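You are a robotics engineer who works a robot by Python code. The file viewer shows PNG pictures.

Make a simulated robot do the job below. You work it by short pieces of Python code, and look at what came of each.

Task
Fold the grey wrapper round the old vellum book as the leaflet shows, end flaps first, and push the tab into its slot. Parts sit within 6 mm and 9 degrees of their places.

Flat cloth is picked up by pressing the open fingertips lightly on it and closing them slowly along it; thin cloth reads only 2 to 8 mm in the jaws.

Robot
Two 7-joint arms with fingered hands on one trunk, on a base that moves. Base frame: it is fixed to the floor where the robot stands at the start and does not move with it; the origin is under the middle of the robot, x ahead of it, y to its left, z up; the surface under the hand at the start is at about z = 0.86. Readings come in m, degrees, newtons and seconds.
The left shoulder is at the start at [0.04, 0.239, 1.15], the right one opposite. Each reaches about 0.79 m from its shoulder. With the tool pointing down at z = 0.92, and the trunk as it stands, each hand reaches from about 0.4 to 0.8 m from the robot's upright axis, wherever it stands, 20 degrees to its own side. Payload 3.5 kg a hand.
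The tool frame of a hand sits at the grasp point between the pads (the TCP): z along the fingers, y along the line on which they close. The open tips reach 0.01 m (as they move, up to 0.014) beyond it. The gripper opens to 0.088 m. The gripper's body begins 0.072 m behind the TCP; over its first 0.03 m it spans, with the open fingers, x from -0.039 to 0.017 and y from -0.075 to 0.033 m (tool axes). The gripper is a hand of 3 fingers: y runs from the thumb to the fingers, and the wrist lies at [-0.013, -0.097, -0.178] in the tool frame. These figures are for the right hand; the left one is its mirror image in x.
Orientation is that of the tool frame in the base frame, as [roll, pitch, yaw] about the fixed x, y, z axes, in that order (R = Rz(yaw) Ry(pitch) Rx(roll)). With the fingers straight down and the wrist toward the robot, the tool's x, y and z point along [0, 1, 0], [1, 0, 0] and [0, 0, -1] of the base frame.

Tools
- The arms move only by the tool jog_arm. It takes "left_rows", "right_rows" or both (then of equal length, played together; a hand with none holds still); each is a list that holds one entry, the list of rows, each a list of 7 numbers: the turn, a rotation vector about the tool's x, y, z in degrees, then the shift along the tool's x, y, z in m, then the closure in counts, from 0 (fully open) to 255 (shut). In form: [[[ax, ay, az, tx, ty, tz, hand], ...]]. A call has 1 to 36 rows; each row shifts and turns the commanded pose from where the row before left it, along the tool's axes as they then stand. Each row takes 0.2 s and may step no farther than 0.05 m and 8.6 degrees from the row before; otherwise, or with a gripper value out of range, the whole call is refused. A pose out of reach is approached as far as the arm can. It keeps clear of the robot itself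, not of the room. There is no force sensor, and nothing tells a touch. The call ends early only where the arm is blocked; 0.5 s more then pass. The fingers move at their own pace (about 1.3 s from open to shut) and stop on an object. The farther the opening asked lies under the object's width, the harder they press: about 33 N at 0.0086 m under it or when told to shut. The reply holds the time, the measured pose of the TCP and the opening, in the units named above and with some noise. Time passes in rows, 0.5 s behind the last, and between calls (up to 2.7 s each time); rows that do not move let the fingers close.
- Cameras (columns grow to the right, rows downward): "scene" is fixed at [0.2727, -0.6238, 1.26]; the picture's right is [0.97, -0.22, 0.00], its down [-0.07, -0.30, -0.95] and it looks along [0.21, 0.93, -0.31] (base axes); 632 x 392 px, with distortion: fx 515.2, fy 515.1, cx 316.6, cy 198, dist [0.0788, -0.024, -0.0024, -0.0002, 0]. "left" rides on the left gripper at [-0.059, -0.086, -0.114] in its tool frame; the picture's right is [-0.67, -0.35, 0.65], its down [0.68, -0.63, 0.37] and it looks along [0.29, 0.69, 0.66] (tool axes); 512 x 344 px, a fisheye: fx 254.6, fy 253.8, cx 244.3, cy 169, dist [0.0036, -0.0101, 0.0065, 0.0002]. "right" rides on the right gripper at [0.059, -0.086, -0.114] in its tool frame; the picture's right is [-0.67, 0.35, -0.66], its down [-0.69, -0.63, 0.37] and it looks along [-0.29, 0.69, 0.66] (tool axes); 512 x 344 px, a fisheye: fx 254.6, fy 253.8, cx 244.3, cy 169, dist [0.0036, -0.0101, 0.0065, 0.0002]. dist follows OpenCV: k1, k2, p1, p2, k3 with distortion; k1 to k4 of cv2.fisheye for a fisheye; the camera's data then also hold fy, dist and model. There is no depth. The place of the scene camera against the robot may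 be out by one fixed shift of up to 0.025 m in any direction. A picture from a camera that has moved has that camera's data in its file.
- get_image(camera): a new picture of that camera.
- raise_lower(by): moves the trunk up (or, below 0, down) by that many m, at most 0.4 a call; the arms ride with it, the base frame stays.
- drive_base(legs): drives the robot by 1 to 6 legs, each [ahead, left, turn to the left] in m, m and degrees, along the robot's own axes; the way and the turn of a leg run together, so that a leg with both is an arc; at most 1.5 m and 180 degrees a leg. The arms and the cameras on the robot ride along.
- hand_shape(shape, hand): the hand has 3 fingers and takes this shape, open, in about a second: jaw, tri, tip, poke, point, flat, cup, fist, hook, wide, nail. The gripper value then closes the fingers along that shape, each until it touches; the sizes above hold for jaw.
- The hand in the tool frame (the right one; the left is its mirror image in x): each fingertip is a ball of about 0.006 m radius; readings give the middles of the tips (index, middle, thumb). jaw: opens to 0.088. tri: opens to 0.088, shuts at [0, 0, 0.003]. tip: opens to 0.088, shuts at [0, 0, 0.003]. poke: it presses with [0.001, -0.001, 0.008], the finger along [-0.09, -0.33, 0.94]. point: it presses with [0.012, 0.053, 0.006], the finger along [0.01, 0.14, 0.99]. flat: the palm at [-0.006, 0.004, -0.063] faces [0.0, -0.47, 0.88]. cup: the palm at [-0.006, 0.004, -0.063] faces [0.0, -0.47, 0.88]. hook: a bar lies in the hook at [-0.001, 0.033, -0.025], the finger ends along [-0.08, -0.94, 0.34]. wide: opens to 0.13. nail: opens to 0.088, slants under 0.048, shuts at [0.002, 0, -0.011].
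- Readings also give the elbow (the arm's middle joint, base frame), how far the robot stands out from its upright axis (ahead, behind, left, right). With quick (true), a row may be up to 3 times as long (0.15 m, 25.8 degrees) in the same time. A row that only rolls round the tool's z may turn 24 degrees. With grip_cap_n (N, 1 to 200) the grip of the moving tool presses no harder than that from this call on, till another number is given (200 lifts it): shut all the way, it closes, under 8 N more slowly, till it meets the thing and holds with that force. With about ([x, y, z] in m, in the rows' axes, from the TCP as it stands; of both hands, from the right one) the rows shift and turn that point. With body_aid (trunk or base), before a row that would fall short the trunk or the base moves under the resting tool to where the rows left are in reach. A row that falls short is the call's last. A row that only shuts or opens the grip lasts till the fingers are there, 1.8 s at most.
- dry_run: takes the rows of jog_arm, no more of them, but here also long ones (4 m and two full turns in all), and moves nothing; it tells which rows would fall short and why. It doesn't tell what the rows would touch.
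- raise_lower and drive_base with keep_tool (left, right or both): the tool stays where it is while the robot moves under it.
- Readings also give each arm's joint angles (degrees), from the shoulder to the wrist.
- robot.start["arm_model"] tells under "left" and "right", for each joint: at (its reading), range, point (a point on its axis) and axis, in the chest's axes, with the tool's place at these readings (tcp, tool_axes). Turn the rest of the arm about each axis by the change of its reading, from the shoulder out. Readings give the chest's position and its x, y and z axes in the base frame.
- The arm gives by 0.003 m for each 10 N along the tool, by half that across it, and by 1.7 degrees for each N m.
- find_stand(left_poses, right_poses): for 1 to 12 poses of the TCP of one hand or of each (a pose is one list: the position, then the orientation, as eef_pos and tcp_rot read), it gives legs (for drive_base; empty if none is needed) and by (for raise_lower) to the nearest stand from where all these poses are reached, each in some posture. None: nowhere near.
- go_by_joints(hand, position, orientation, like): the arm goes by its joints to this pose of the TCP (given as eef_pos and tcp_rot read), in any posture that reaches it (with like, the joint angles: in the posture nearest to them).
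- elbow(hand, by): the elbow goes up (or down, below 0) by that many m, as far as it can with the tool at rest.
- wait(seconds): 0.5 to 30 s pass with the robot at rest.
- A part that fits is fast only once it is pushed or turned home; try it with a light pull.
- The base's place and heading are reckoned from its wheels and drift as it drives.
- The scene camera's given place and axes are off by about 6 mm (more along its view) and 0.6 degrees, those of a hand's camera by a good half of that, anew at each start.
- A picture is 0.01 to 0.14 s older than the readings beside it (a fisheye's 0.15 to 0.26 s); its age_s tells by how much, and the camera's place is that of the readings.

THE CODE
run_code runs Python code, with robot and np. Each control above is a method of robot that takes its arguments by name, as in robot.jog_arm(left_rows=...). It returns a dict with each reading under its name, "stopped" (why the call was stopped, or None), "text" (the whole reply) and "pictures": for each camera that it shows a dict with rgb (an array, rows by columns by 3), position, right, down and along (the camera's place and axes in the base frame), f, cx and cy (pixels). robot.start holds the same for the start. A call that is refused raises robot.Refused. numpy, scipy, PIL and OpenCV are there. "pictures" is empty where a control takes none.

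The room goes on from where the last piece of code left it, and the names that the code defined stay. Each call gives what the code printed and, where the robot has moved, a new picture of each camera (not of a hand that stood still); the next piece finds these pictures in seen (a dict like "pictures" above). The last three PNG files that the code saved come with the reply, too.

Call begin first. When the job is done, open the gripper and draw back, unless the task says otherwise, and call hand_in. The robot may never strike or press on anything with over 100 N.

Request:
begin()

```text
The code runs in /workdir/runs/start0.
t: 0.0
left_eef_pos: [0.3048, 0.4711, 1.1197]
left_tcp_rot: [180.0, 0.0, 90.0]
left_opening: 0.0875
left_shape: jaw
left_fingertips: [[-0.0052, 0.0484, 0.0023], [0.0087, 0.049, 0.0034], [0.0001, -0.0501, 0.0008]]
left_joint angles: [-40.0, 78.5, 79.9, 123.1, 128.3, -101.5, 47.4]
left_elbow: [-0.034, 0.5309, 1.1514]
right_eef_pos: [0.4049, 0.0041, 1.1392]
right_tcp_rot: [-179.9, 0.0, 90.0]
right_opening: 0.0874
right_shape: jaw
right_fingertips: [[0.0046, 0.0486, 0.0013], [-0.0087, 0.0493, 0.0028], [0.0002, -0.0497, 0.0005]]
right_joint angles: [130.9, 47.1, -82.5, 117.7, -123.0, 101.6, -111.7]
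right_elbow: [0.3059, -0.2953, 1.3564]
trunk travel left (down, up): [-0.225, 0.23]
robot x, y, heading: [-0.0012, 0.0008, -0.0]
stands out: [0.469, 0.23, 0.597, 0.351]
chest position: [0.015, 0.0019, 1.1483]
chest axes: [[0.9899, -0.0002, -0.1416], [0.0, 1.0, -0.0016], [0.1416, 0.0016, 0.9899]]
at 0 s; pictures: scene, right, left
```

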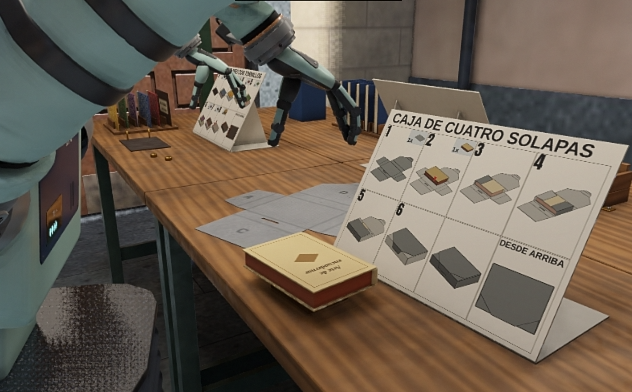

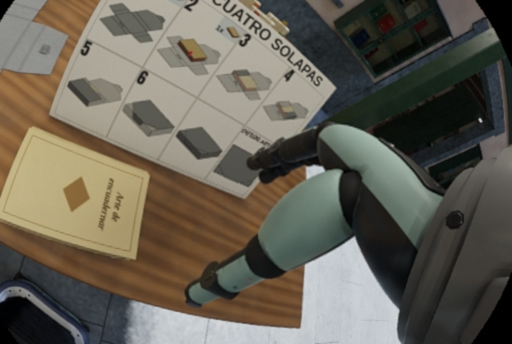

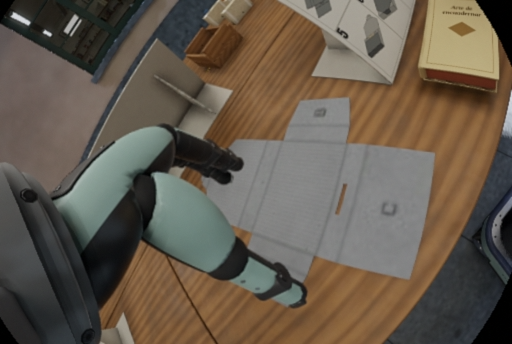

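```python
import cv2, json
from PIL import Image
print(robot.start.keys())
for k,v in robot.start['pictures'].items():
    print(k,{a:b for a,b in v.items() if a!='rgb'})
print(robot.start['arm_model'])
def up(p,name,box=None,s=3):
    im=p['rgb']
    if box: im=im[box[1]:box[3],box[0]:box[2]]
    Image.fromarray(np.asarray(im).astype(np.uint8)).resize((int(im.shape[1]*s),int(im.shape[0]*s)),Image.LANCZOS).save(name)
P0=robot.start['pictures']
up(P0['scene'],'a.png',(320,100,632,370),4)
up(P0['scene'],'b.png',(180,160,420,330),5)
up(P0['left'],'c.png',(180,70,460,320),4)
```

```text
dict_keys(['stopped', 'text', 't', 'left_eef_pos', 'left_tcp_rot', 'left_opening', 'left_shape', 'left_fingertips', 'left_joint angles', 'left_elbow', 'right_eef_pos', 'right_tcp_rot', 'right_opening', 'right_shape', 'right_fingertips', 'right_joint angles', 'right_elbow', 'trunk travel left (down, up)', 'robot x, y, heading', 'stands out', 'chest position', 'chest axes', 'pictures', 'arm_model'])
scene {'position': array([ 0.2727, -0.6238,  1.26  ]), 'right': array([ 0.9746, -0.2241,  0.    ]), 'down': array([-0.0696, -0.3027, -0.9505]), 'along': array([ 0.213 ,  0.9263, -0.3106]), 'f': 515.2, 'cx': 316.6, 'cy': 198.0, 'fy': 515.1, 'dist': array([ 0.0788, -0.024 , -0.0024, -0.0002,  0.    ]), 'model': 'radial', 'age_s': 0.024}
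right {'position': array([0.3193, 0.0634, 1.2525]), 'right': array([ 0.3506, -0.6699,  0.6545]), 'down': array([-0.6293, -0.686 , -0.3652]), 'along': array([ 0.6936, -0.2839, -0.662 ]), 'f': 254.6, 'cx': 244.3, 'cy': 169.0, 'fy': 253.8, 'dist': array([ 0.0036, -0.0101,  0.0065,  0.0002]), 'model': 'fisheye', 'age_s': 0.229}
left {'position': array([0.2194, 0.4117, 1.2348]), 'right': array([-0.3503, -0.6691, -0.6554]), 'down': array([-0.6281,  0.6869, -0.3655]), 'along': array([ 0.6948,  0.2836, -0.6609]), 'f': 254.6, 'cx': 244.3, 'cy': 169.0, 'fy': 253.8, 'dist': array([ 0.0036, -0.0101,  0.0065,  0.0002]), 'model': 'fisheye', 'age_s': 0.205}
{'left': {'at': [-39.97, 78.48, 79.87, 123.09, 128.28, -101.54, 47.41], 'range': [[-66.0, 170.0], [-23.0, 147.0], [-147.0, 147.0], [2.0, 144.0], [-164.0, 164.0], [-164.0, 164.0], [-172.0, 172.0]], 'point': [[0.0377, 0.1712, 0.0012], [0.0249, 0.2372, 0.0058], [-0.003, 0.3227, -0.0025], [-0.0482, 0.5306, -0.0026], [0.0233, 0.5329, 0.0613], [0.1682, 0.4795, 0.1794], [0.2072, 0.4796, 0.1406]], 'axis': [[0.0008, -0.9549, -0.297], [0.7675, 0.191, -0.612], [0.3087, -0.9468, 0.0917], [0.6567, 0.1424, -0.7406], [-0.745, 0.2749, -0.6077], [-0.8045, -0.5852, -0.1015], [-0.7097, -0.0013, 0.7045]], 'slides': [False, False, False, False, False, False, False], 'tcp': [0.2894, 0.4671, 0.0172], 'tool_axes': [[0.0006, 1.0, 0.0025], [0.9898, -0.001, 0.1428], [0.1428, 0.0024, -0.9898]]}, 'right': {'at': [130.91, 47.05, -82.52, 117.69, -122.96, 101.6, -111.75], 'range': [[-66.0, 170.0], [-23.0, 147.0], [-147.0, 147.0], [2.0, 144.0], [-164.0, 164.0], [-164.0, 164.0], [-172.0, 172.0]], 'point': [[0.0378, -0.1748, 0.0007], [0.0528, -0.2325, 0.0321], [0.1119, -0.2604, 0.0945], [0.2581, -0.2982, 0.2444], [0.2741, -0.2037, 0.2469], [0.2645, -0.013, 0.2105], [0.3035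, -0.0128, 0.1717]], 'axis': [[-0.0003, -0.9558, 0.294], [0.6562, -0.2221, -0.7211], [0.6542, -0.3088, 0.6904], [-0.6996, 0.0998, 0.7075], [-0.0495, 0.9811, -0.1873], [-0.213, 0.323, -0.9221], [0.7088, 0.0024, -0.7054]], 'slides': [False, False, False, False, False, False, False], 'tcp': [0.3856, 0.0002, 0.0482], 'tool_axes': [[-0.0008, 1.0, 0.0025], [0.9899, 0.0005, 0.1416], [0.1416, 0.0026, -0.9899]]}}
at 0 s; pictures: a.png, b.png, c.png
```

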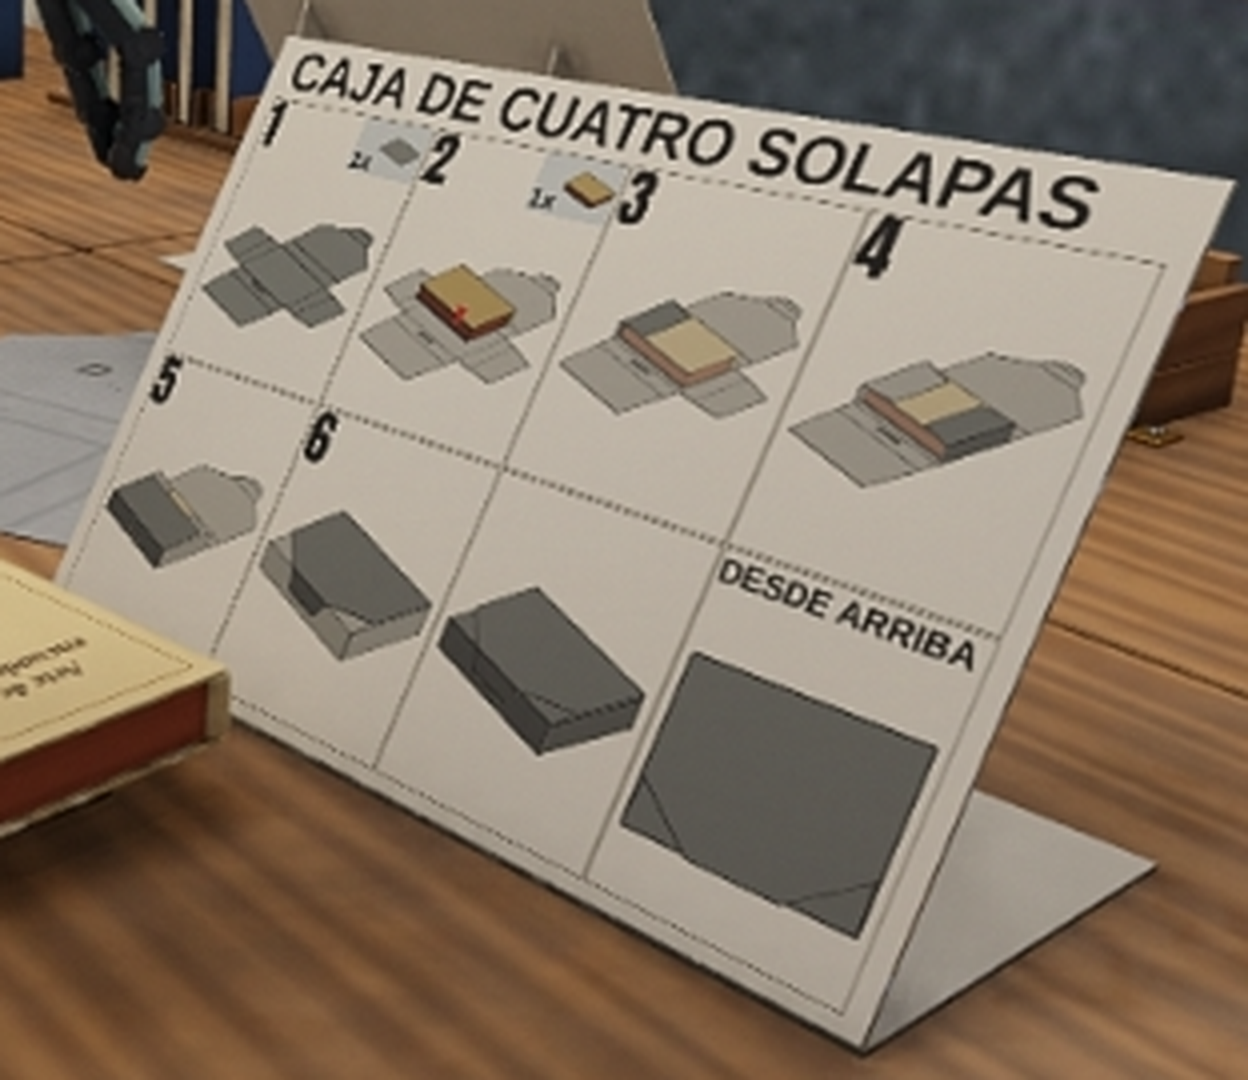

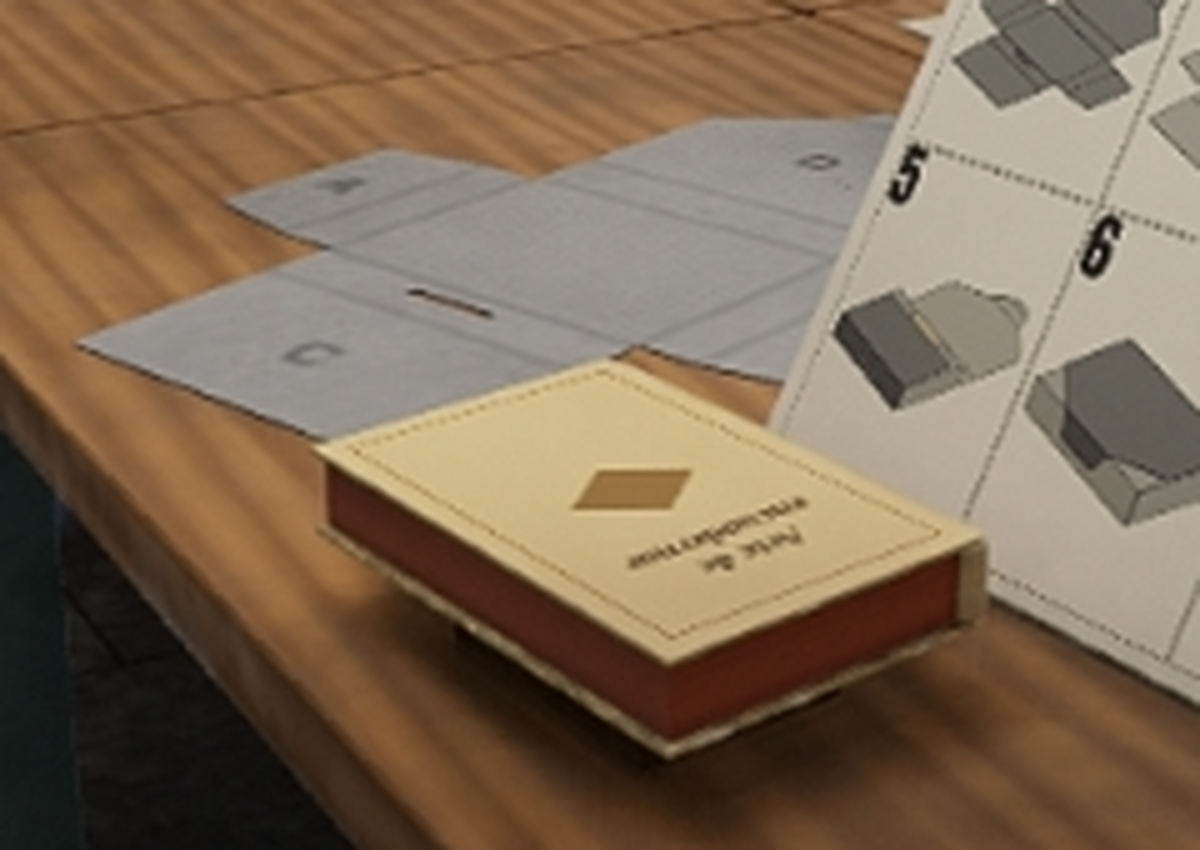

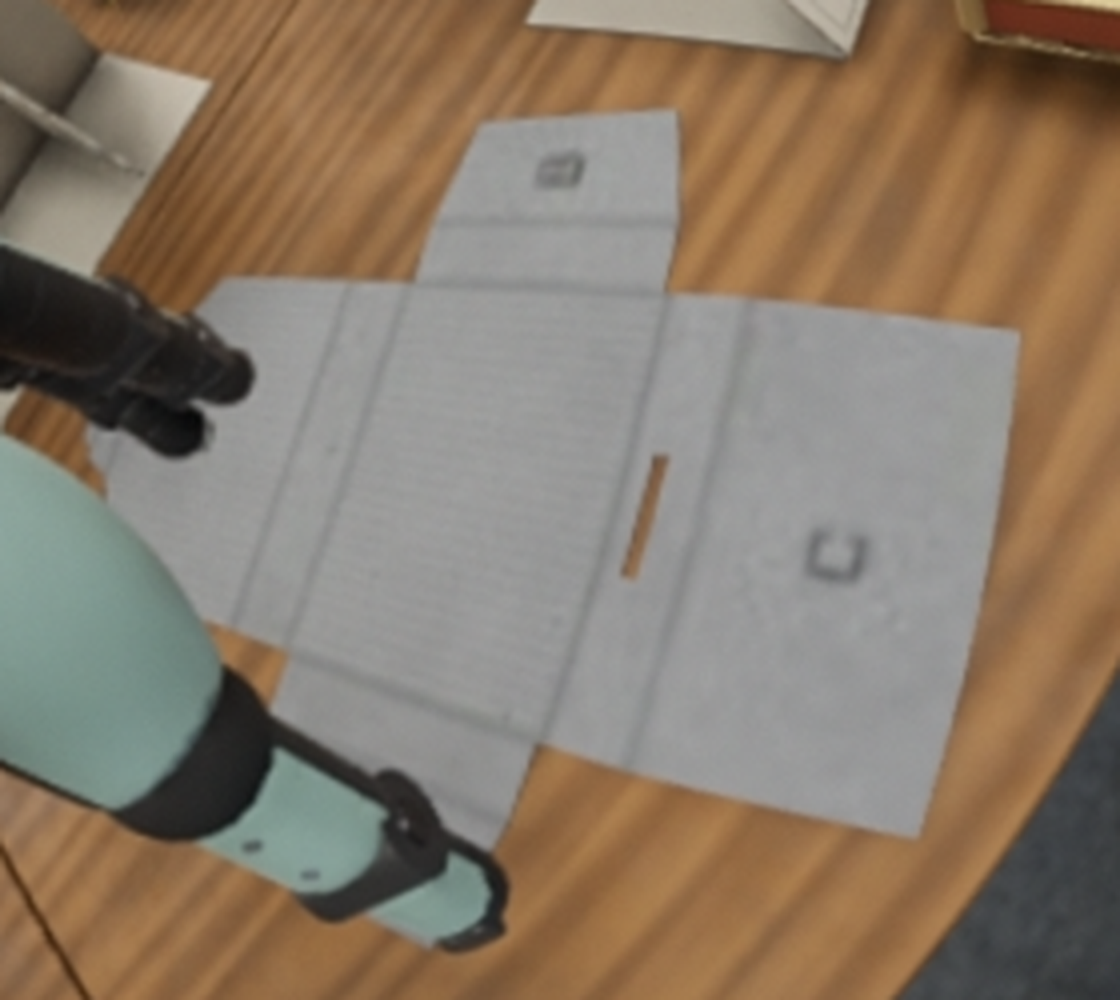

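```python
from scipy.spatial.transform import Rotation as Rot
from PIL import ImageDraw
def Kof(p): return np.array([[p['f'],0,p['cx']],[0,p.get('fy',p['f']),p['cy']],[0,0,1.]])
def camR(p):
    R=np.stack([p['right'],p['down'],p['along']],1).astype(float)
    u,s,vt=np.linalg.svd(R); return u@vt
def project(p,X):
    X=np.asarray(X,float).reshape(-1,3)
    C=(X-p['position'])@camR(p)
    d=np.asarray(p['dist'])
    if p['model']=='fisheye':
        r=np.hypot(C[:,0],C[:,1]); th=np.arctan2(r,C[:,2])
        td=th*(1+d[0]*th**2+d[1]*th**4+d[2]*th**6+d[3]*th**8)
        x=C[:,0]/np.maximum(r,1e-9)*td; y=C[:,1]/np.maximum(r,1e-9)*td
        bad=th>1.5
    else:
        a=C[:,0]/C[:,2]; b=C[:,1]/C[:,2]; r2=a*a+b*b
        k=1+d[0]*r2+d[1]*r2**2+d[4]*r2**3
        x=a*k+2*d[2]*a*b+d[3]*(r2+2*a*a); y=b*k+d[2]*(r2+2*b*b)+2*d[3]*a*b
        bad=(C[:,2]<=0)|(r2>1.2)
    o=np.stack([x*p['f']+p['cx'],y*p['fy']+p['cy']],1); o[bad]=-1000
    return o
def ray(p,uv):
    uv=np.asarray(uv,float).reshape(-1,1,2)
    if p['model']=='fisheye':
        x=(uv[:,0,0]-p['cx'])/p['f']; y=(uv[:,0,1]-p['cy'])/p['fy']
        td=np.hypot(x,y); th=td.copy(); d=p['dist']
        for _ in range(20): th=td/(1+d[0]*th**2+d[1]*th**4+d[2]*th**6+d[3]*th**8)
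        C=np.stack([np.sin(th)*x/np.maximum(td,1e-9),np.sin(th)*y/np.maximum(td,1e-9),np.cos(th)],1)
    else:
        n=cv2.undistortPoints(uv,Kof(p),np.asarray(p['dist'])).reshape(-1,2)
        C=np.c_[n,np.ones(len(n))]; C/=np.linalg.norm(C,axis=1)[:,None]
    return C@camR(p).T
def onz(p,uv,z):
    d=ray(p,uv); t=(z-p['position'][2])/d[:,2]
    return p['position']+d*t[:,None]
def tri(obs):
    A=np.zeros((3,3)); b=np.zeros(3); L=[]
    for p,uv in obs:
        d=ray(p,uv)[0]; M=np.eye(3)-np.outer(d,d); A+=M; b+=M@p['position']; L.append((M,p['position']))
    X=np.linalg.solve(A,b)
    return X,[round(float(np.linalg.norm(M@(X-c))),4) for M,c in L]
def topdown(p,name,z=0.86,xr=(0.25,0.85),yr=(-0.35,0.55),res=0.001,grid=0.05):
    xs=np.arange(xr[1],xr[0],-res); ys=np.arange(yr[1],yr[0],-res)
    Y,X=np.meshgrid(ys,xs)
    uv=project(p,np.stack([X.ravel(),Y.ravel(),np.full(X.size,z)],1)).reshape(len(xs),len(ys),2).astype(np.float32)
    im=cv2.remap(np.asarray(p['rgb']).astype(np.uint8),uv[...,0],uv[...,1],cv2.INTER_CUBIC)
    I=Image.fromarray(im); D=ImageDraw.Draw(I)
    if grid:
        for x in np.arange(np.ceil(xr[0]/grid)*grid,xr[1],grid):
            r=(xr[1]-x)/res; D.text((2,r-5),'%.2f'%x,fill=(255,255,0))
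            for y in np.arange(np.ceil(yr[0]/grid)*grid,yr[1],grid):
                c=(yr[1]-y)/res; D.line([c-3,r,c+3,r],fill=(0,255,255)); D.line([c,r-3,c,r+3],fill=(0,255,255))
        for y in np.arange(np.ceil(yr[0]/grid)*grid,yr[1],grid):
            D.text(((yr[1]-y)/res-10,2),'%.2f'%y,fill=(255,255,0))
    if name: I.save(name)
    return im
topdown(P0['left'],'a.png');topdown(P0['right'],'b.png');topdown(P0['scene'],'c.png')
```

```text
at 0 s; pictures: a.png, b.png, c.png
```

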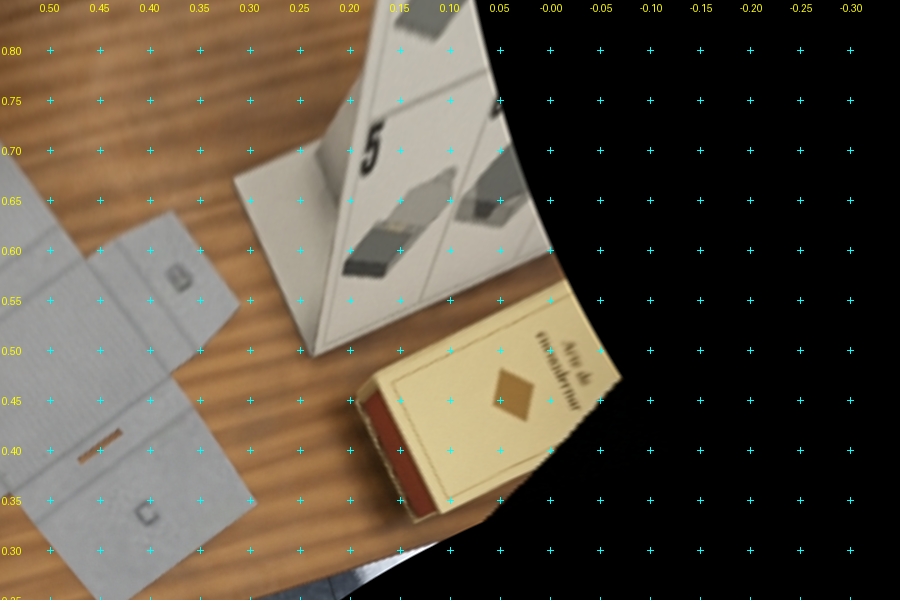

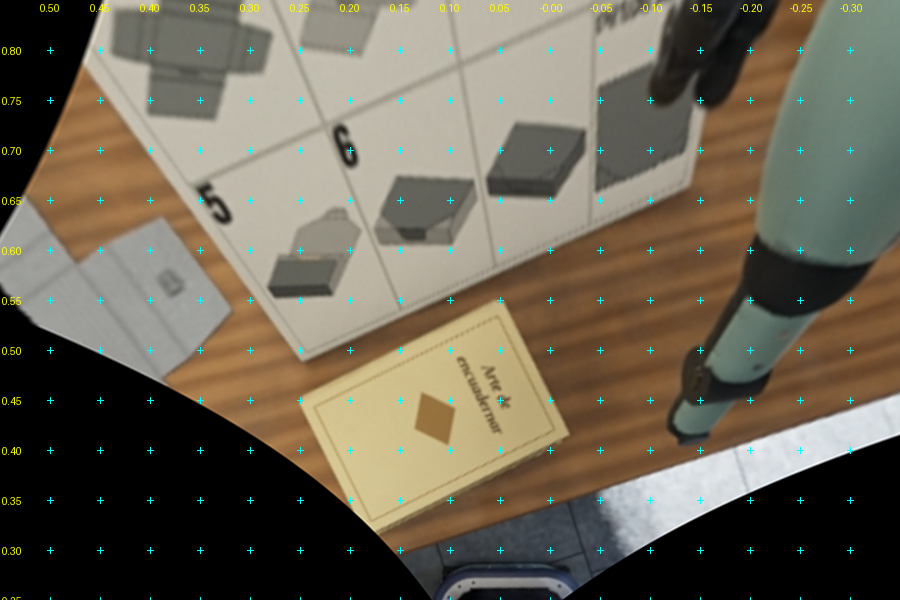

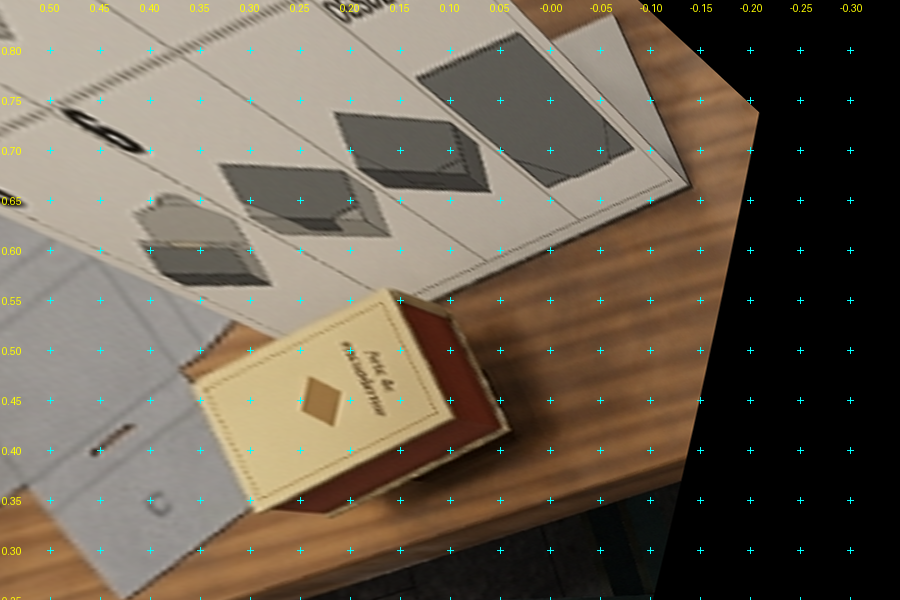

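```python
S,Lc,Rc=P0['scene'],P0['left'],P0['right']
print('diamond',tri([(Rc,(77,194)),(Lc,(462,29))]),tri([(Rc,(77,194)),(Lc,(462,29)),(S,(306.6,258))]))
print('B letter',tri([(Rc,(45,49)),(Lc,(320,112.5))]))
topdown(P0['left'],'a.png',xr=(0.15,0.95),yr=(0.15,0.95))
up(P0['right'],'b.png',(0,0,340,300),3.5)
up(P0['left'],'c.png',(0,0,512,344),2.4)
```

```text
diamond (array([0.41232566, 0.10486754, 0.92728236]), [0.0007, 0.0007]) (array([0.41781785, 0.10174765, 0.92025047]), [0.0051, 0.0039, 0.0056])
B letter (array([0.56239475, 0.37177932, 0.869498  ]), [0.0, 0.0])
at 0 s; pictures: a.png, b.png, c.png
```

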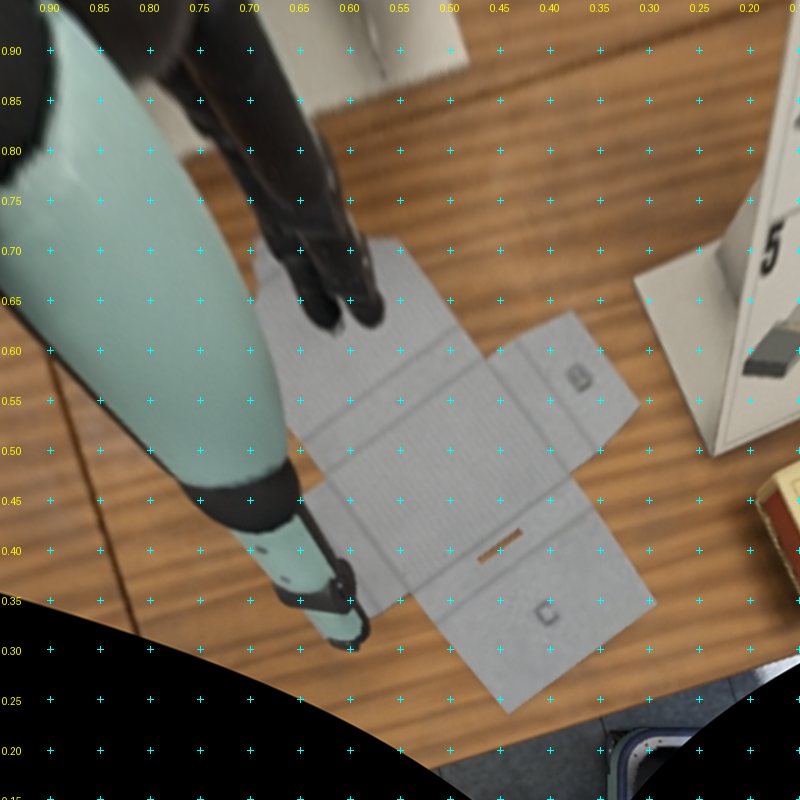

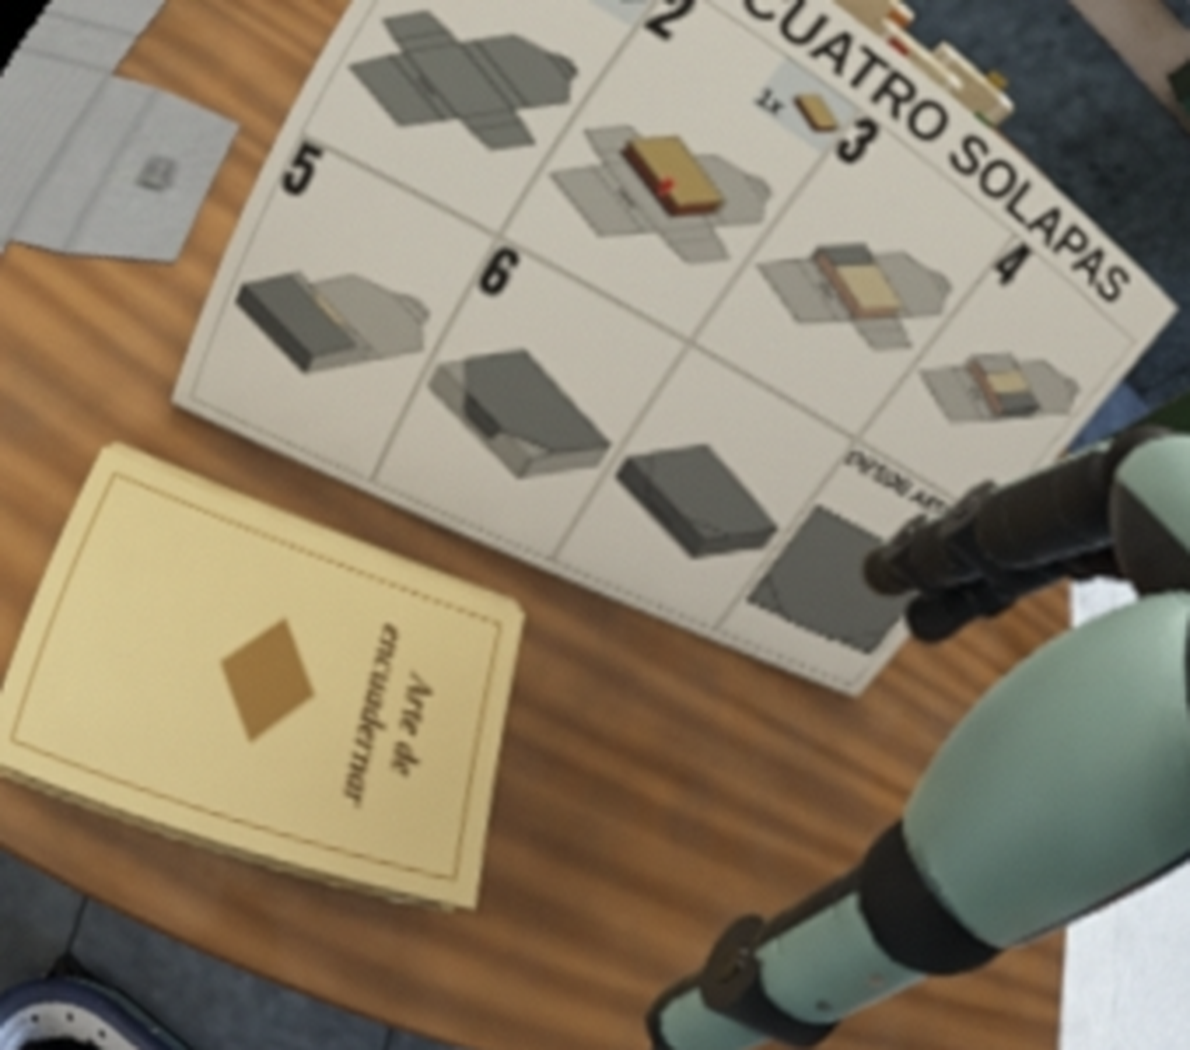

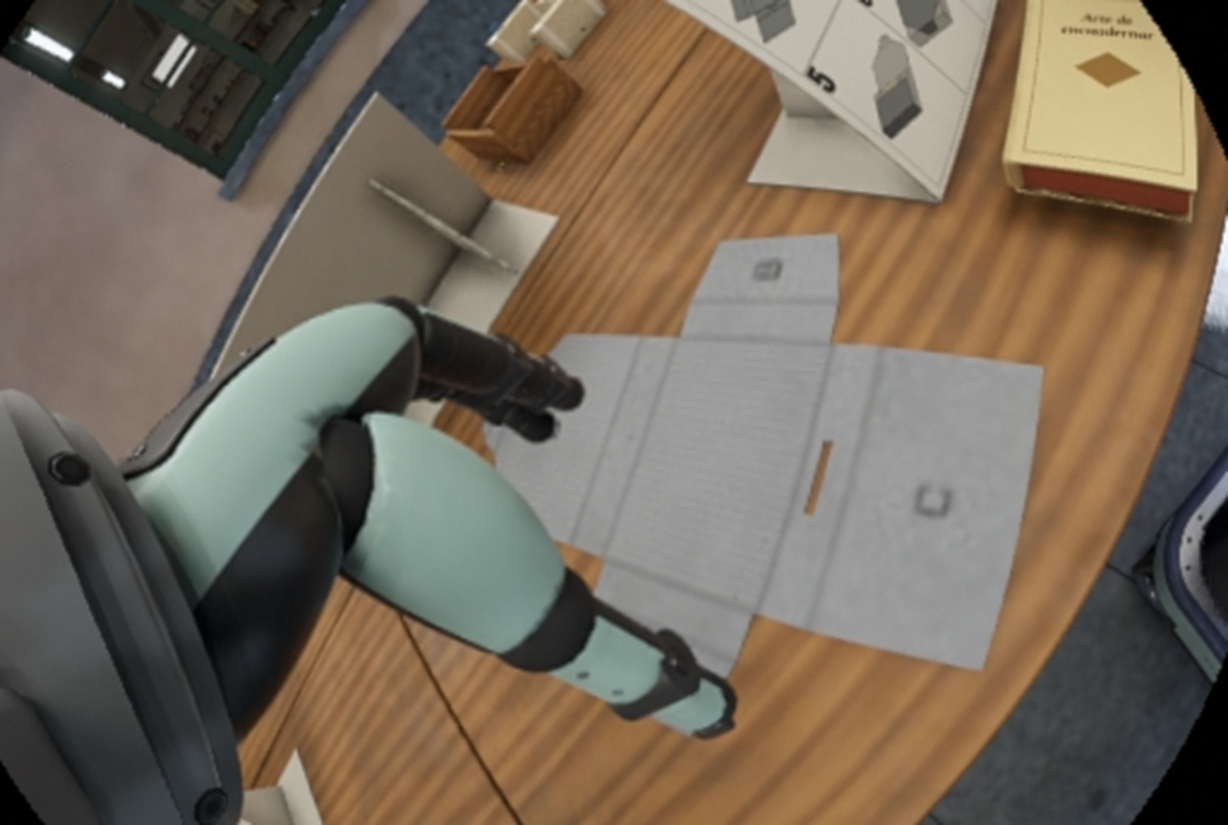

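```python
last=robot.start
def Rrpy(e): return Rot.from_euler('xyz',e,degrees=True).as_matrix()
def rpy(R): return Rot.from_matrix(R).as_euler('xyz',degrees=True)
def meas(h,r=None):
    r=r or last
    return np.array(r[h+'_eef_pos'],float),Rrpy(r[h+'_tcp_rot'])
cmd={h:meas(h) for h in('left','right')}
grip={'left':0,'right':0}
def sync(h=None):
    for k in ([h] if h else ['left','right']): cmd[k]=meas(k)
def interp(a,b,n):
    rv=Rot.from_matrix(a[1].T@b[1]).as_rotvec()
    return [(a[0]+(b[0]-a[0])*(i/n),a[1]@Rot.from_rotvec(rv*i/n).as_matrix()) for i in range(1,n+1)]
def nsteps(a,b,v,w):
    ang=np.degrees(np.linalg.norm(Rot.from_matrix(a[1].T@b[1]).as_rotvec()))
    return max(1,int(np.ceil(max(np.linalg.norm(b[0]-a[0])/v,ang/w)-1e-9)))
def torows(start,poses,g):
    rows=[];p,R=start
    for i,(q,Q) in enumerate(poses):
        gi=g[i] if hasattr(g,'__len__') else g
        rows.append([float(x) for x in np.degrees(Rot.from_matrix(R.T@Q).as_rotvec())]+[float(x) for x in R.T@(q-p)]+[int(gi)])
        p,R=q,Q
    return rows
def path(h,wps,v=0.03,w=7,start=None):
    cur=start or cmd[h];out=[]
    for p,R in wps:
        b=(np.array(p,float) if p is not None else cur[0],R if R is not None else cur[1])
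        out+=interp(cur,b,nsteps(cur,b,v,w));cur=b
    return out
def err(h):
    p,R=meas(h); q,Q=cmd[h]
    return (p-q).round(4),np.degrees(Rot.from_matrix(R@Q.T).as_rotvec()).round(1)
def play(left=None,right=None,gl=None,gr=None,quiet=False,**kw):
    global last
    P={'left':left,'right':right};G={'left':gl,'right':gr}
    n=max(len(x) for x in P.values() if x)
    for h in P:
        if P[h]:
            P[h]=list(P[h])+[P[h][-1]]*(n-len(P[h]))
            g=G[h] if G[h] is not None else grip[h]
            G[h]=(list(g)+[g[-1]]*(n-len(g))) if hasattr(g,'__len__') else [g]*n
    for i in range(0,n,36):
        a={h+'_rows':[torows(cmd[h],P[h][i:i+36],G[h][i:i+36])] for h in P if P[h]}
        last=robot.jog_arm(**a,**kw)
        for h in P:
            if P[h]: cmd[h]=P[h][i:i+36][-1]; grip[h]=G[h][i:i+36][-1]
        if last['stopped']:
            print('STOPPED',last['stopped']); print(last['text']); sync(); return False
    if not quiet:
        for h in P:
            if P[h]: print(h,'t',last['t'],last[h+'_eef_pos'],last[h+'_tcp_rot'],'open',last[h+'_opening'],'err',*err(h))
    return True
def mv(h,*wps,v=0.03,w=7,g=None,**kw):
    return play(**{h:path(h,wps,v,w),'g'+h[0]:g},**kw)
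def dry(h,*wps,v=0.05,w=8.5):
    ps=path(h,wps,v*0.99,w)
    if len(ps)>36: ps=path(h,wps,0.15,25)
    r=robot.dry_run(**{h+'_rows':[torows(cmd[h],ps,grip[h])]})
    return r['text']
def Rz(a): return Rot.from_euler('z',a,degrees=True).as_matrix()
def Ry(a): return Rot.from_euler('y',a,degrees=True).as_matrix()
def Rx(a): return Rot.from_euler('x',a,degrees=True).as_matrix()
RD=np.array([[0,1,0],[1,0,0],[0,0,-1.]])
def down(yaw=0,pitch=0,roll=0):
    # pitch>0: fingers lean forward (away), roll>0: fingers lean to the left
    return Rz(yaw)@Rx(roll)@Ry(-pitch)@RD
def img(c):
    r=robot.get_image(camera=c); return r['pictures'][c]
print(dry('left',([0.40,0.52,1.06],down(20,0))))
```

```text
every row is in reach
left fingertips at the last pose, as now bent (base frame): [[0.447, 0.53, 1.061], [0.443, 0.544, 1.06], [0.352, 0.501, 1.062]]
at 0 s; pictures: scene
```

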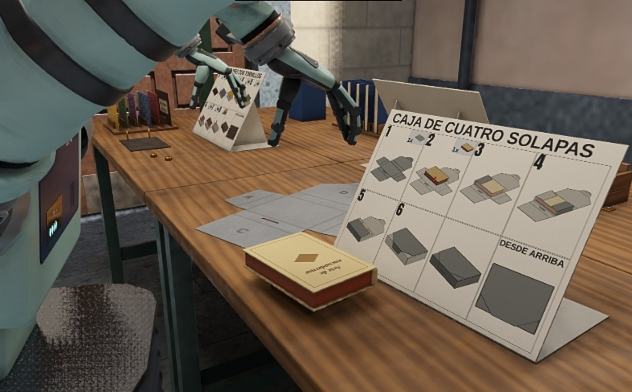

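```python
V={}
mv('left',([0.40,0.45,1.08],down(0,0)))
V['l1']=img('left')
mv('left',([0.42,0.50,1.04],down(0,-20)))
V['l2']=img('left')
up(V['l1'],'a.png',s=2.4);up(V['l2'],'b.png',s=2.4)
topdown(V['l2'],'c.png',xr=(0.15,0.85),yr=(0.2,0.85))
```

```text
left t 1.9 [0.3997, 0.4481, 1.0816] [-179.9, 0.0, 90.0] open 0.0877 err [-0.0003 -0.0019  0.0016] [ 0.   0.1 -0. ]
left t 3.1 [0.4195, 0.4986, 1.0399] [-159.7, 0.1, 89.9] open 0.0877 err [-0.0005 -0.0014 -0.0001] [-0.1  0.3 -0.1]
at 3 s; pictures: scene, left, a.png, b.png, c.png
```

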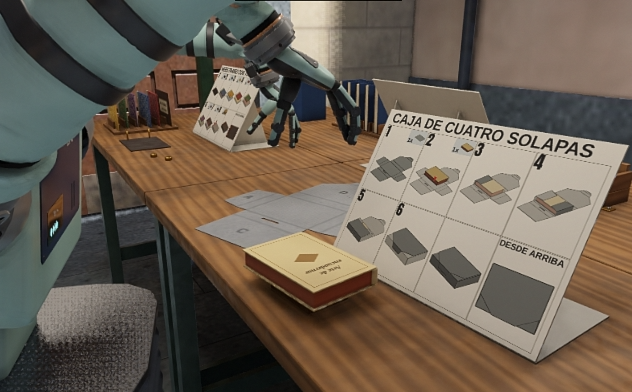

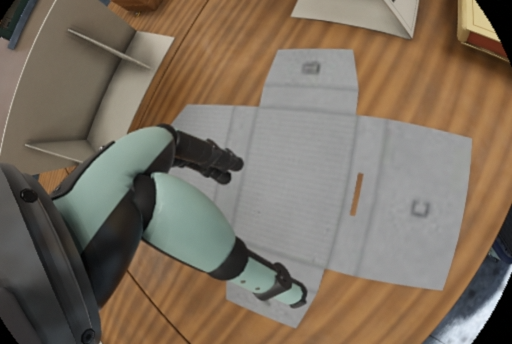

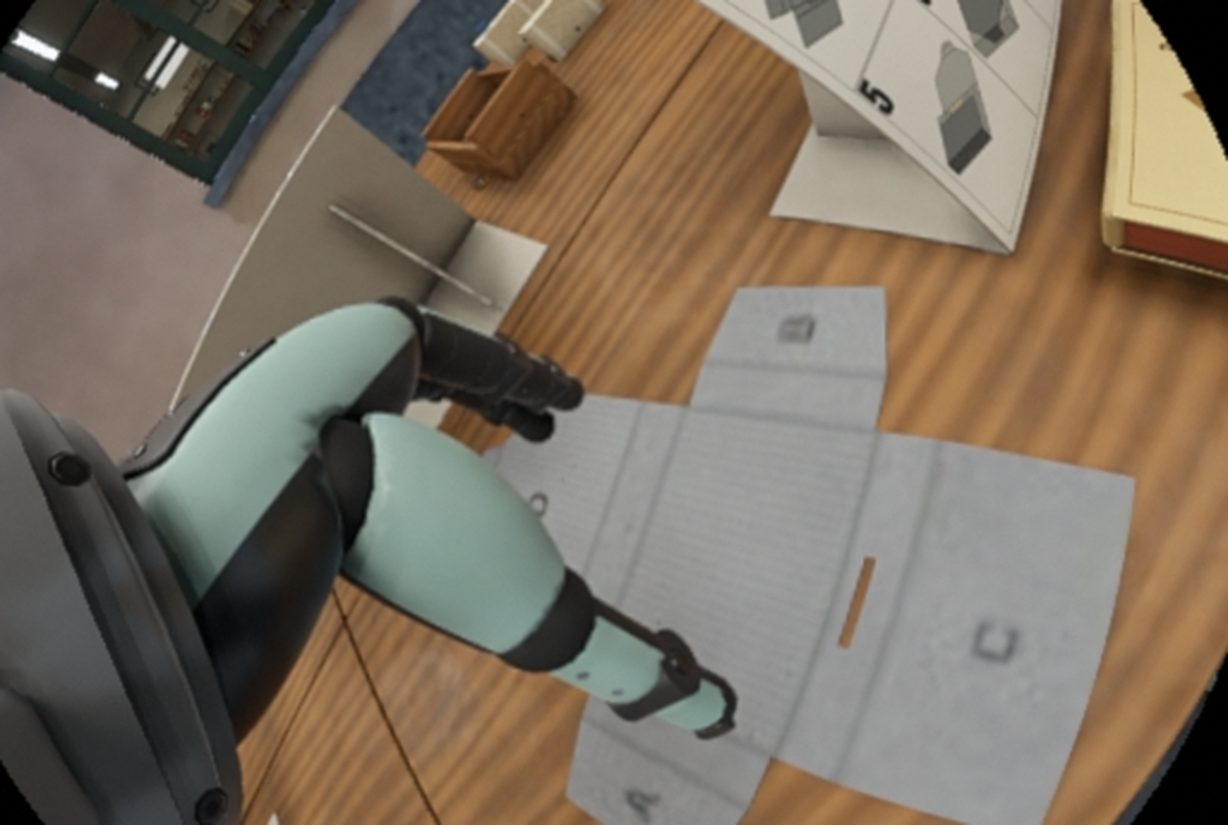

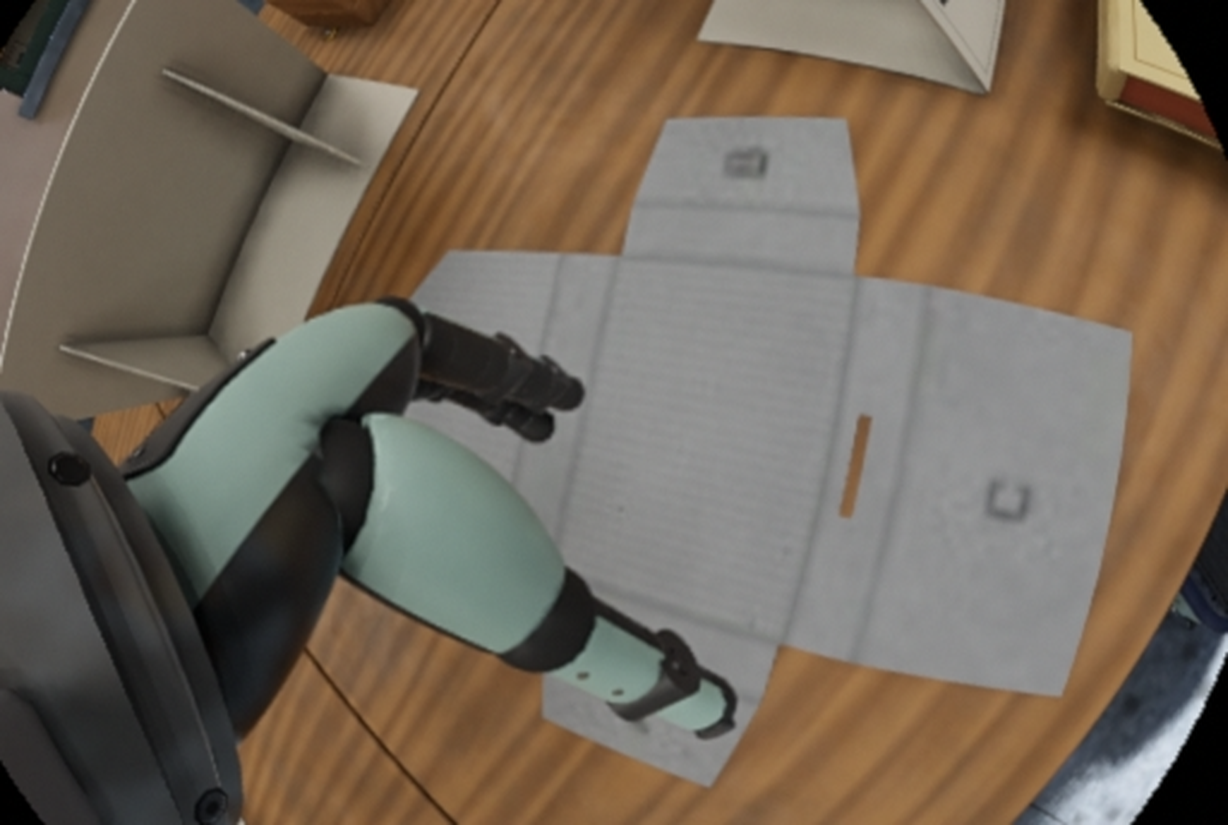

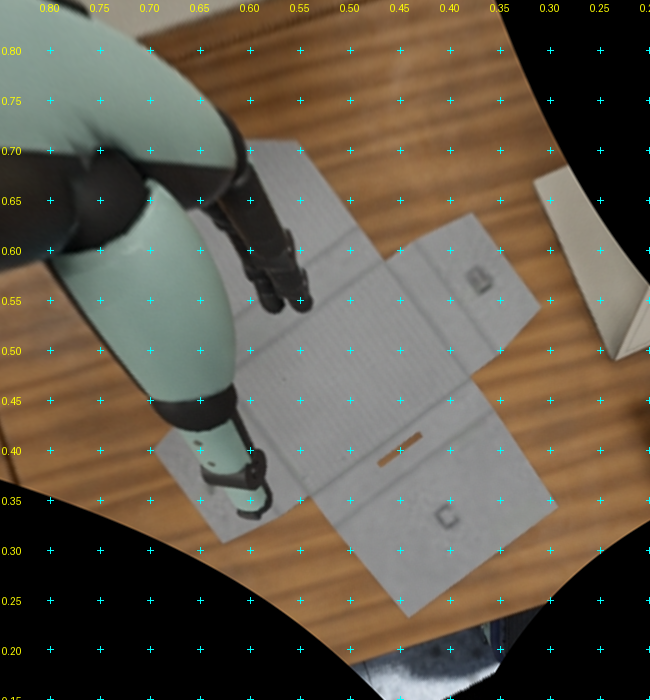

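```python
print(dry('left',([0.50,0.68,1.04],down(20,0))))
mv('left',([0.50,0.68,1.04],down(20,0)))
V['l3']=img('left')
mv('left',([0.36,0.68,0.98],down(0,0)))
V['l4']=img('left')
up(V['l3'],'a.png',s=2.4);up(V['l4'],'b.png',s=2.4)
topdown(V['l3'],'c.png',xr=(0.15,0.85),yr=(0.2,0.85))
```

```text
every row is in reach
left fingertips at the last pose, as now bent (base frame): [[0.547, 0.69, 1.041], [0.544, 0.704, 1.04], [0.453, 0.661, 1.042]]
left t 5.2 [0.5015, 0.68, 1.0441] [179.7, 0.0, 109.7] open 0.0877 err [0.0015 0.     0.0041] [ 0.1 -0.3 -0.3]
left t 6.9 [0.3609, 0.6776, 0.9845] [179.7, -0.2, 90.0] open 0.0877 err [ 0.0009 -0.0024  0.0045] [ 0.2 -0.3 -0. ]
at 7 s; pictures: scene, left, a.png, b.png, c.png
```

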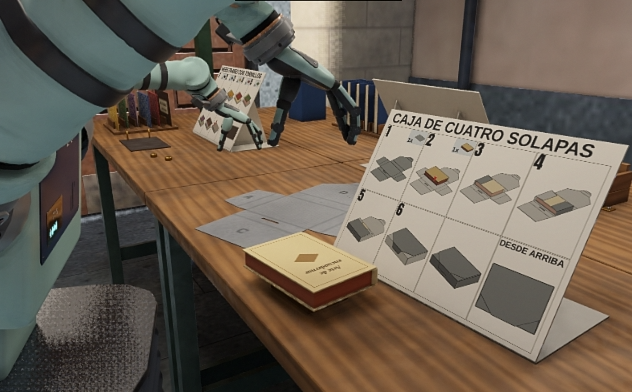

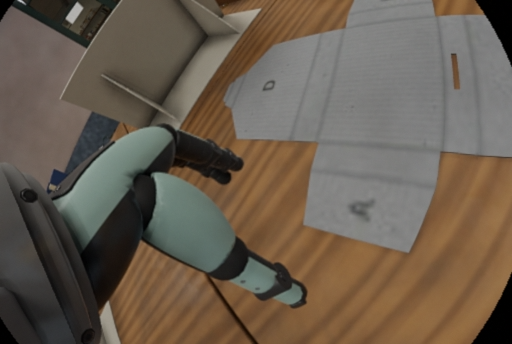

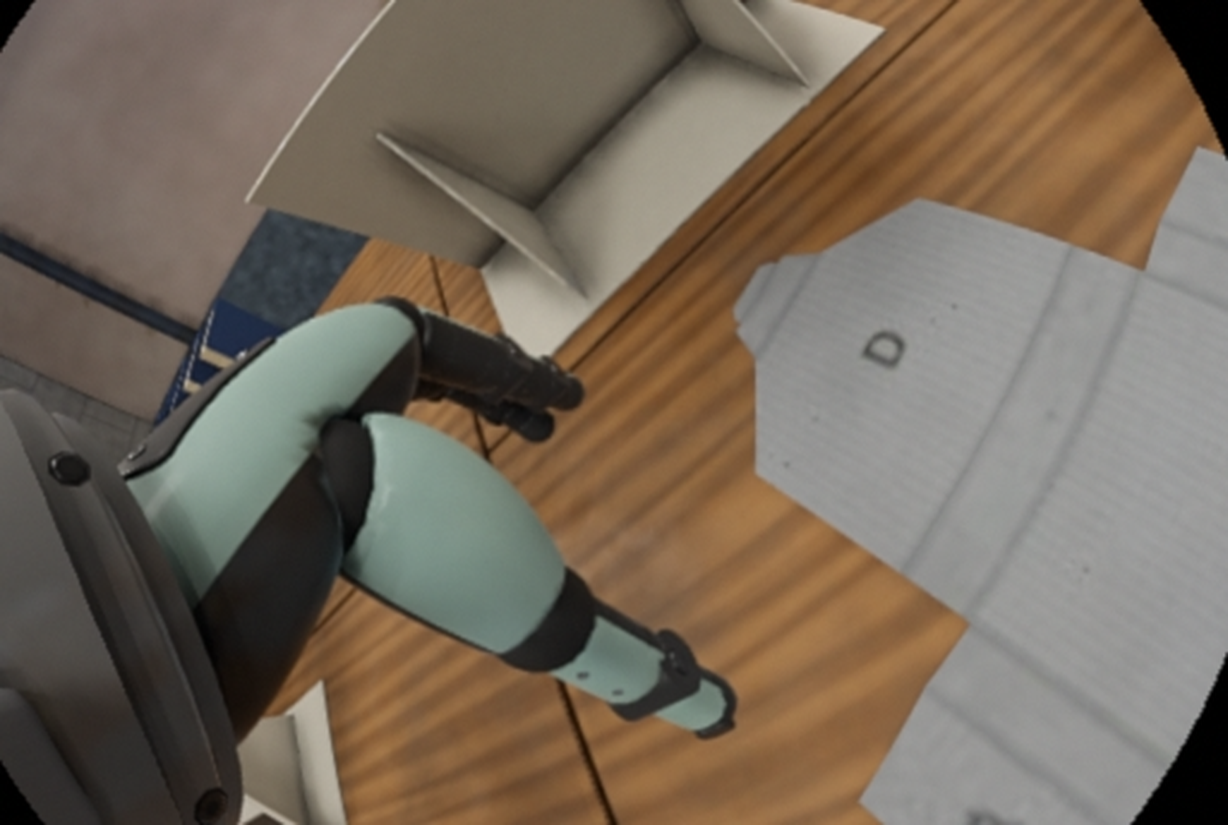

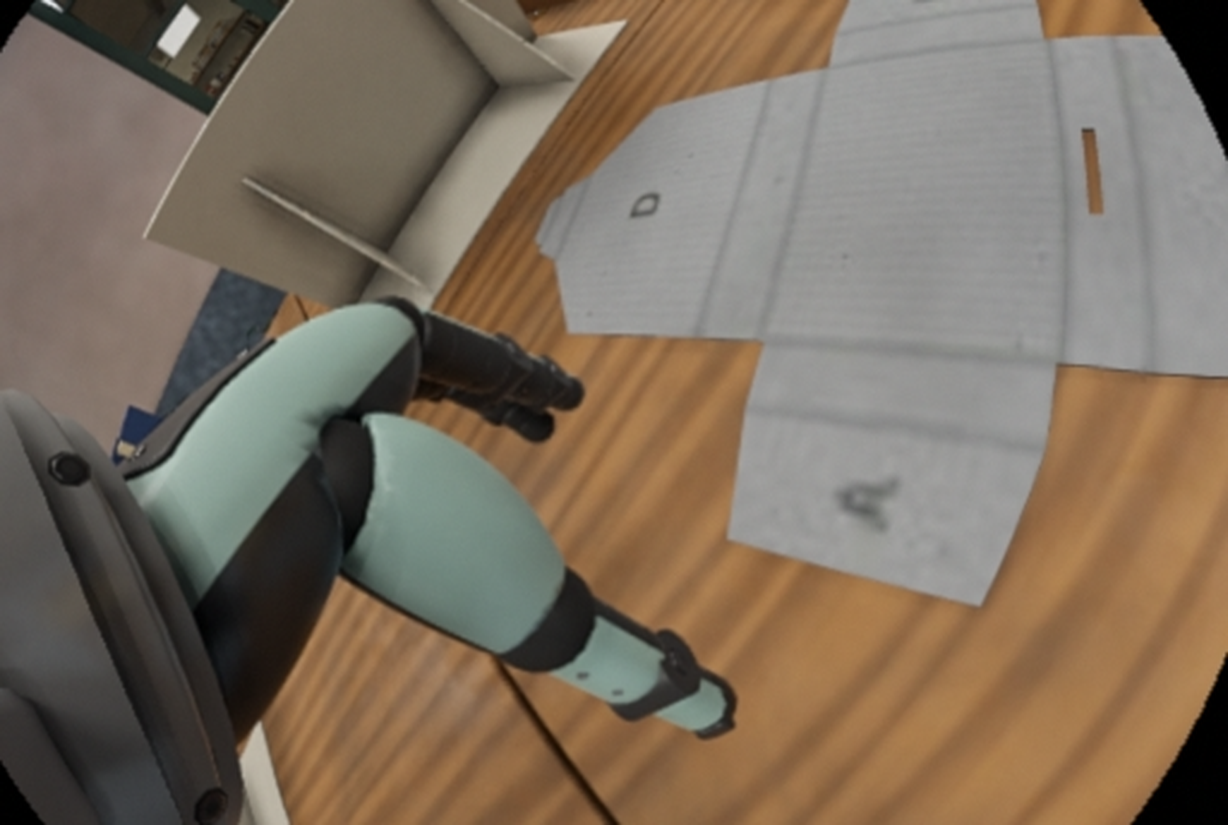

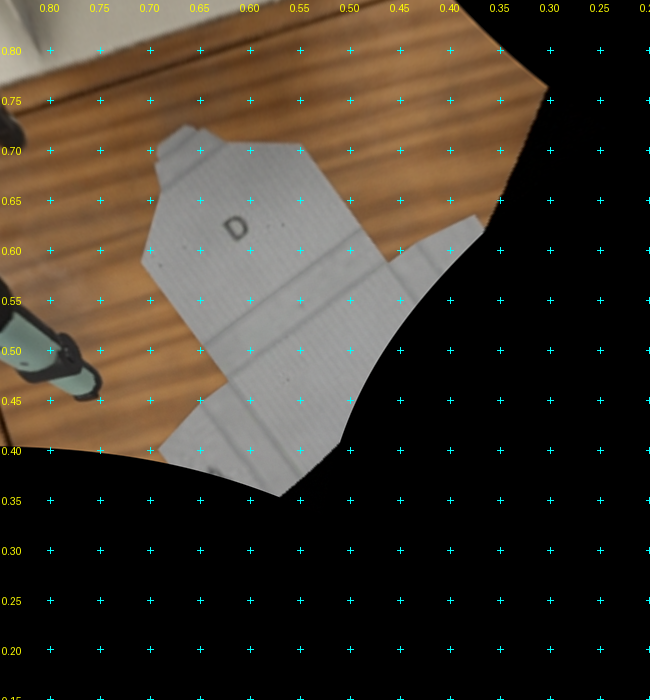

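```python
V['L0']=P0['left']
def px(u,v,s=2.4,o=(0,0)): return ((u+.5)/s-.5+o[0],(v+.5)/s-.5+o[1])
OBS={
'BD':dict(L0=(681,338),l1=(691,406),l2=(621,257),l3=(1145,270),l4=(829,69)),
'BC':dict(L0=(832,345),l1=(879,431),l2=(855,276),l4=(1045,39)),
'AC':dict(L0=(754,613),l1=(771,758),l2=(779,645),l4=(1057,364)),
'AD':dict(l3=(969,625),l4=(762,342)),
'BoD':dict(L0=(720,241),l1=(737,288),l2=(666,119),l3=(1198,147)),
'BoC':dict(L0=(836,234),l1=(884,287),l2=(847,118)),
'CoB':dict(L0=(1042,366),l1=(1135,478),l2=(1132,332)),
'CoA':dict(L0=(982,669),l2=(1062,696)),
'AoD':dict(l1=(566,795),l2=(543,716),l3=(860,801),l4=(728,539)),
'AoC':dict(l2=(710,787),l4=(981,606)),
'DsB':dict(L0=(570,334),l2=(449,250),l3=(919,198),l4=(658,107)),
'DsA':dict(l3=(756,472),l4=(567,333)),
'tabA':dict(l3=(734,312),l4=(536,240)),
'stand1':dict(L0=(748,182),l1=(771,215),l2=(698,40)),
'stand2':dict(L0=(940,202),l1=(1012,252),l2=(988,93)),
'stand3':dict(L0=(558,216),l1=(548,246),l2=(418,90),l3=(885,29),l4=(627,20)),
}
for k,o in OBS.items():
    X,e=tri([(V[n],px(*uv)) for n,uv in o.items()]); print(k,X.round(4),e)
```

```text
BD [0.5863 0.4632 0.8613] [0.0014, 0.0016, 0.0031, 0.0011, 0.0039]
BC [0.4723 0.3796 0.8604] [0.0021, 0.0015, 0.0016, 0.0033]
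AC [0.3549 0.5397 0.8621] [0.0025, 0.0008, 0.0011, 0.0031]
AD [0.4689 0.6227 0.8584] [0.0002, 0.0002]
BoD [0.6338 0.3792 0.8649] [0.0007, 0.0009, 0.0009, 0.0014]
BoC [0.5381 0.3121 0.8693] [0.0014, 0.0015, 0.0002]
CoB [0.3444 0.2953 0.868 ] [0.0007, 0.0012, 0.0006]
CoA [0.2365 0.4411 0.8685] [0.0003, 0.0003]
AoD [0.4009 0.6927 0.8609] [0.0015, 0.0023, 0.0012, 0.002]
AoC [0.3064 0.6251 0.8618] [0.0013, 0.0013]
DsB [0.7022 0.5492 0.8639] [0.0009, 0.0035, 0.0012, 0.0039]
DsA [0.5891 0.7091 0.8592] [0.0003, 0.0003]
tabA [0.6991 0.6908 0.8623] [0.0014, 0.0014]
stand1 [0.6678 0.3172 0.861 ] [0.0008, 0.0009, 0.0007]
stand2 [0.4866 0.2417 0.8691] [0.0012, 0.0017, 0.0006]
stand3 [0.8734 0.4795 0.8673] [0.0022, 0.0009, 0.0032, 0.0018, 0.0044]
at 7 s; pictures: none, as the robot has not moved
```

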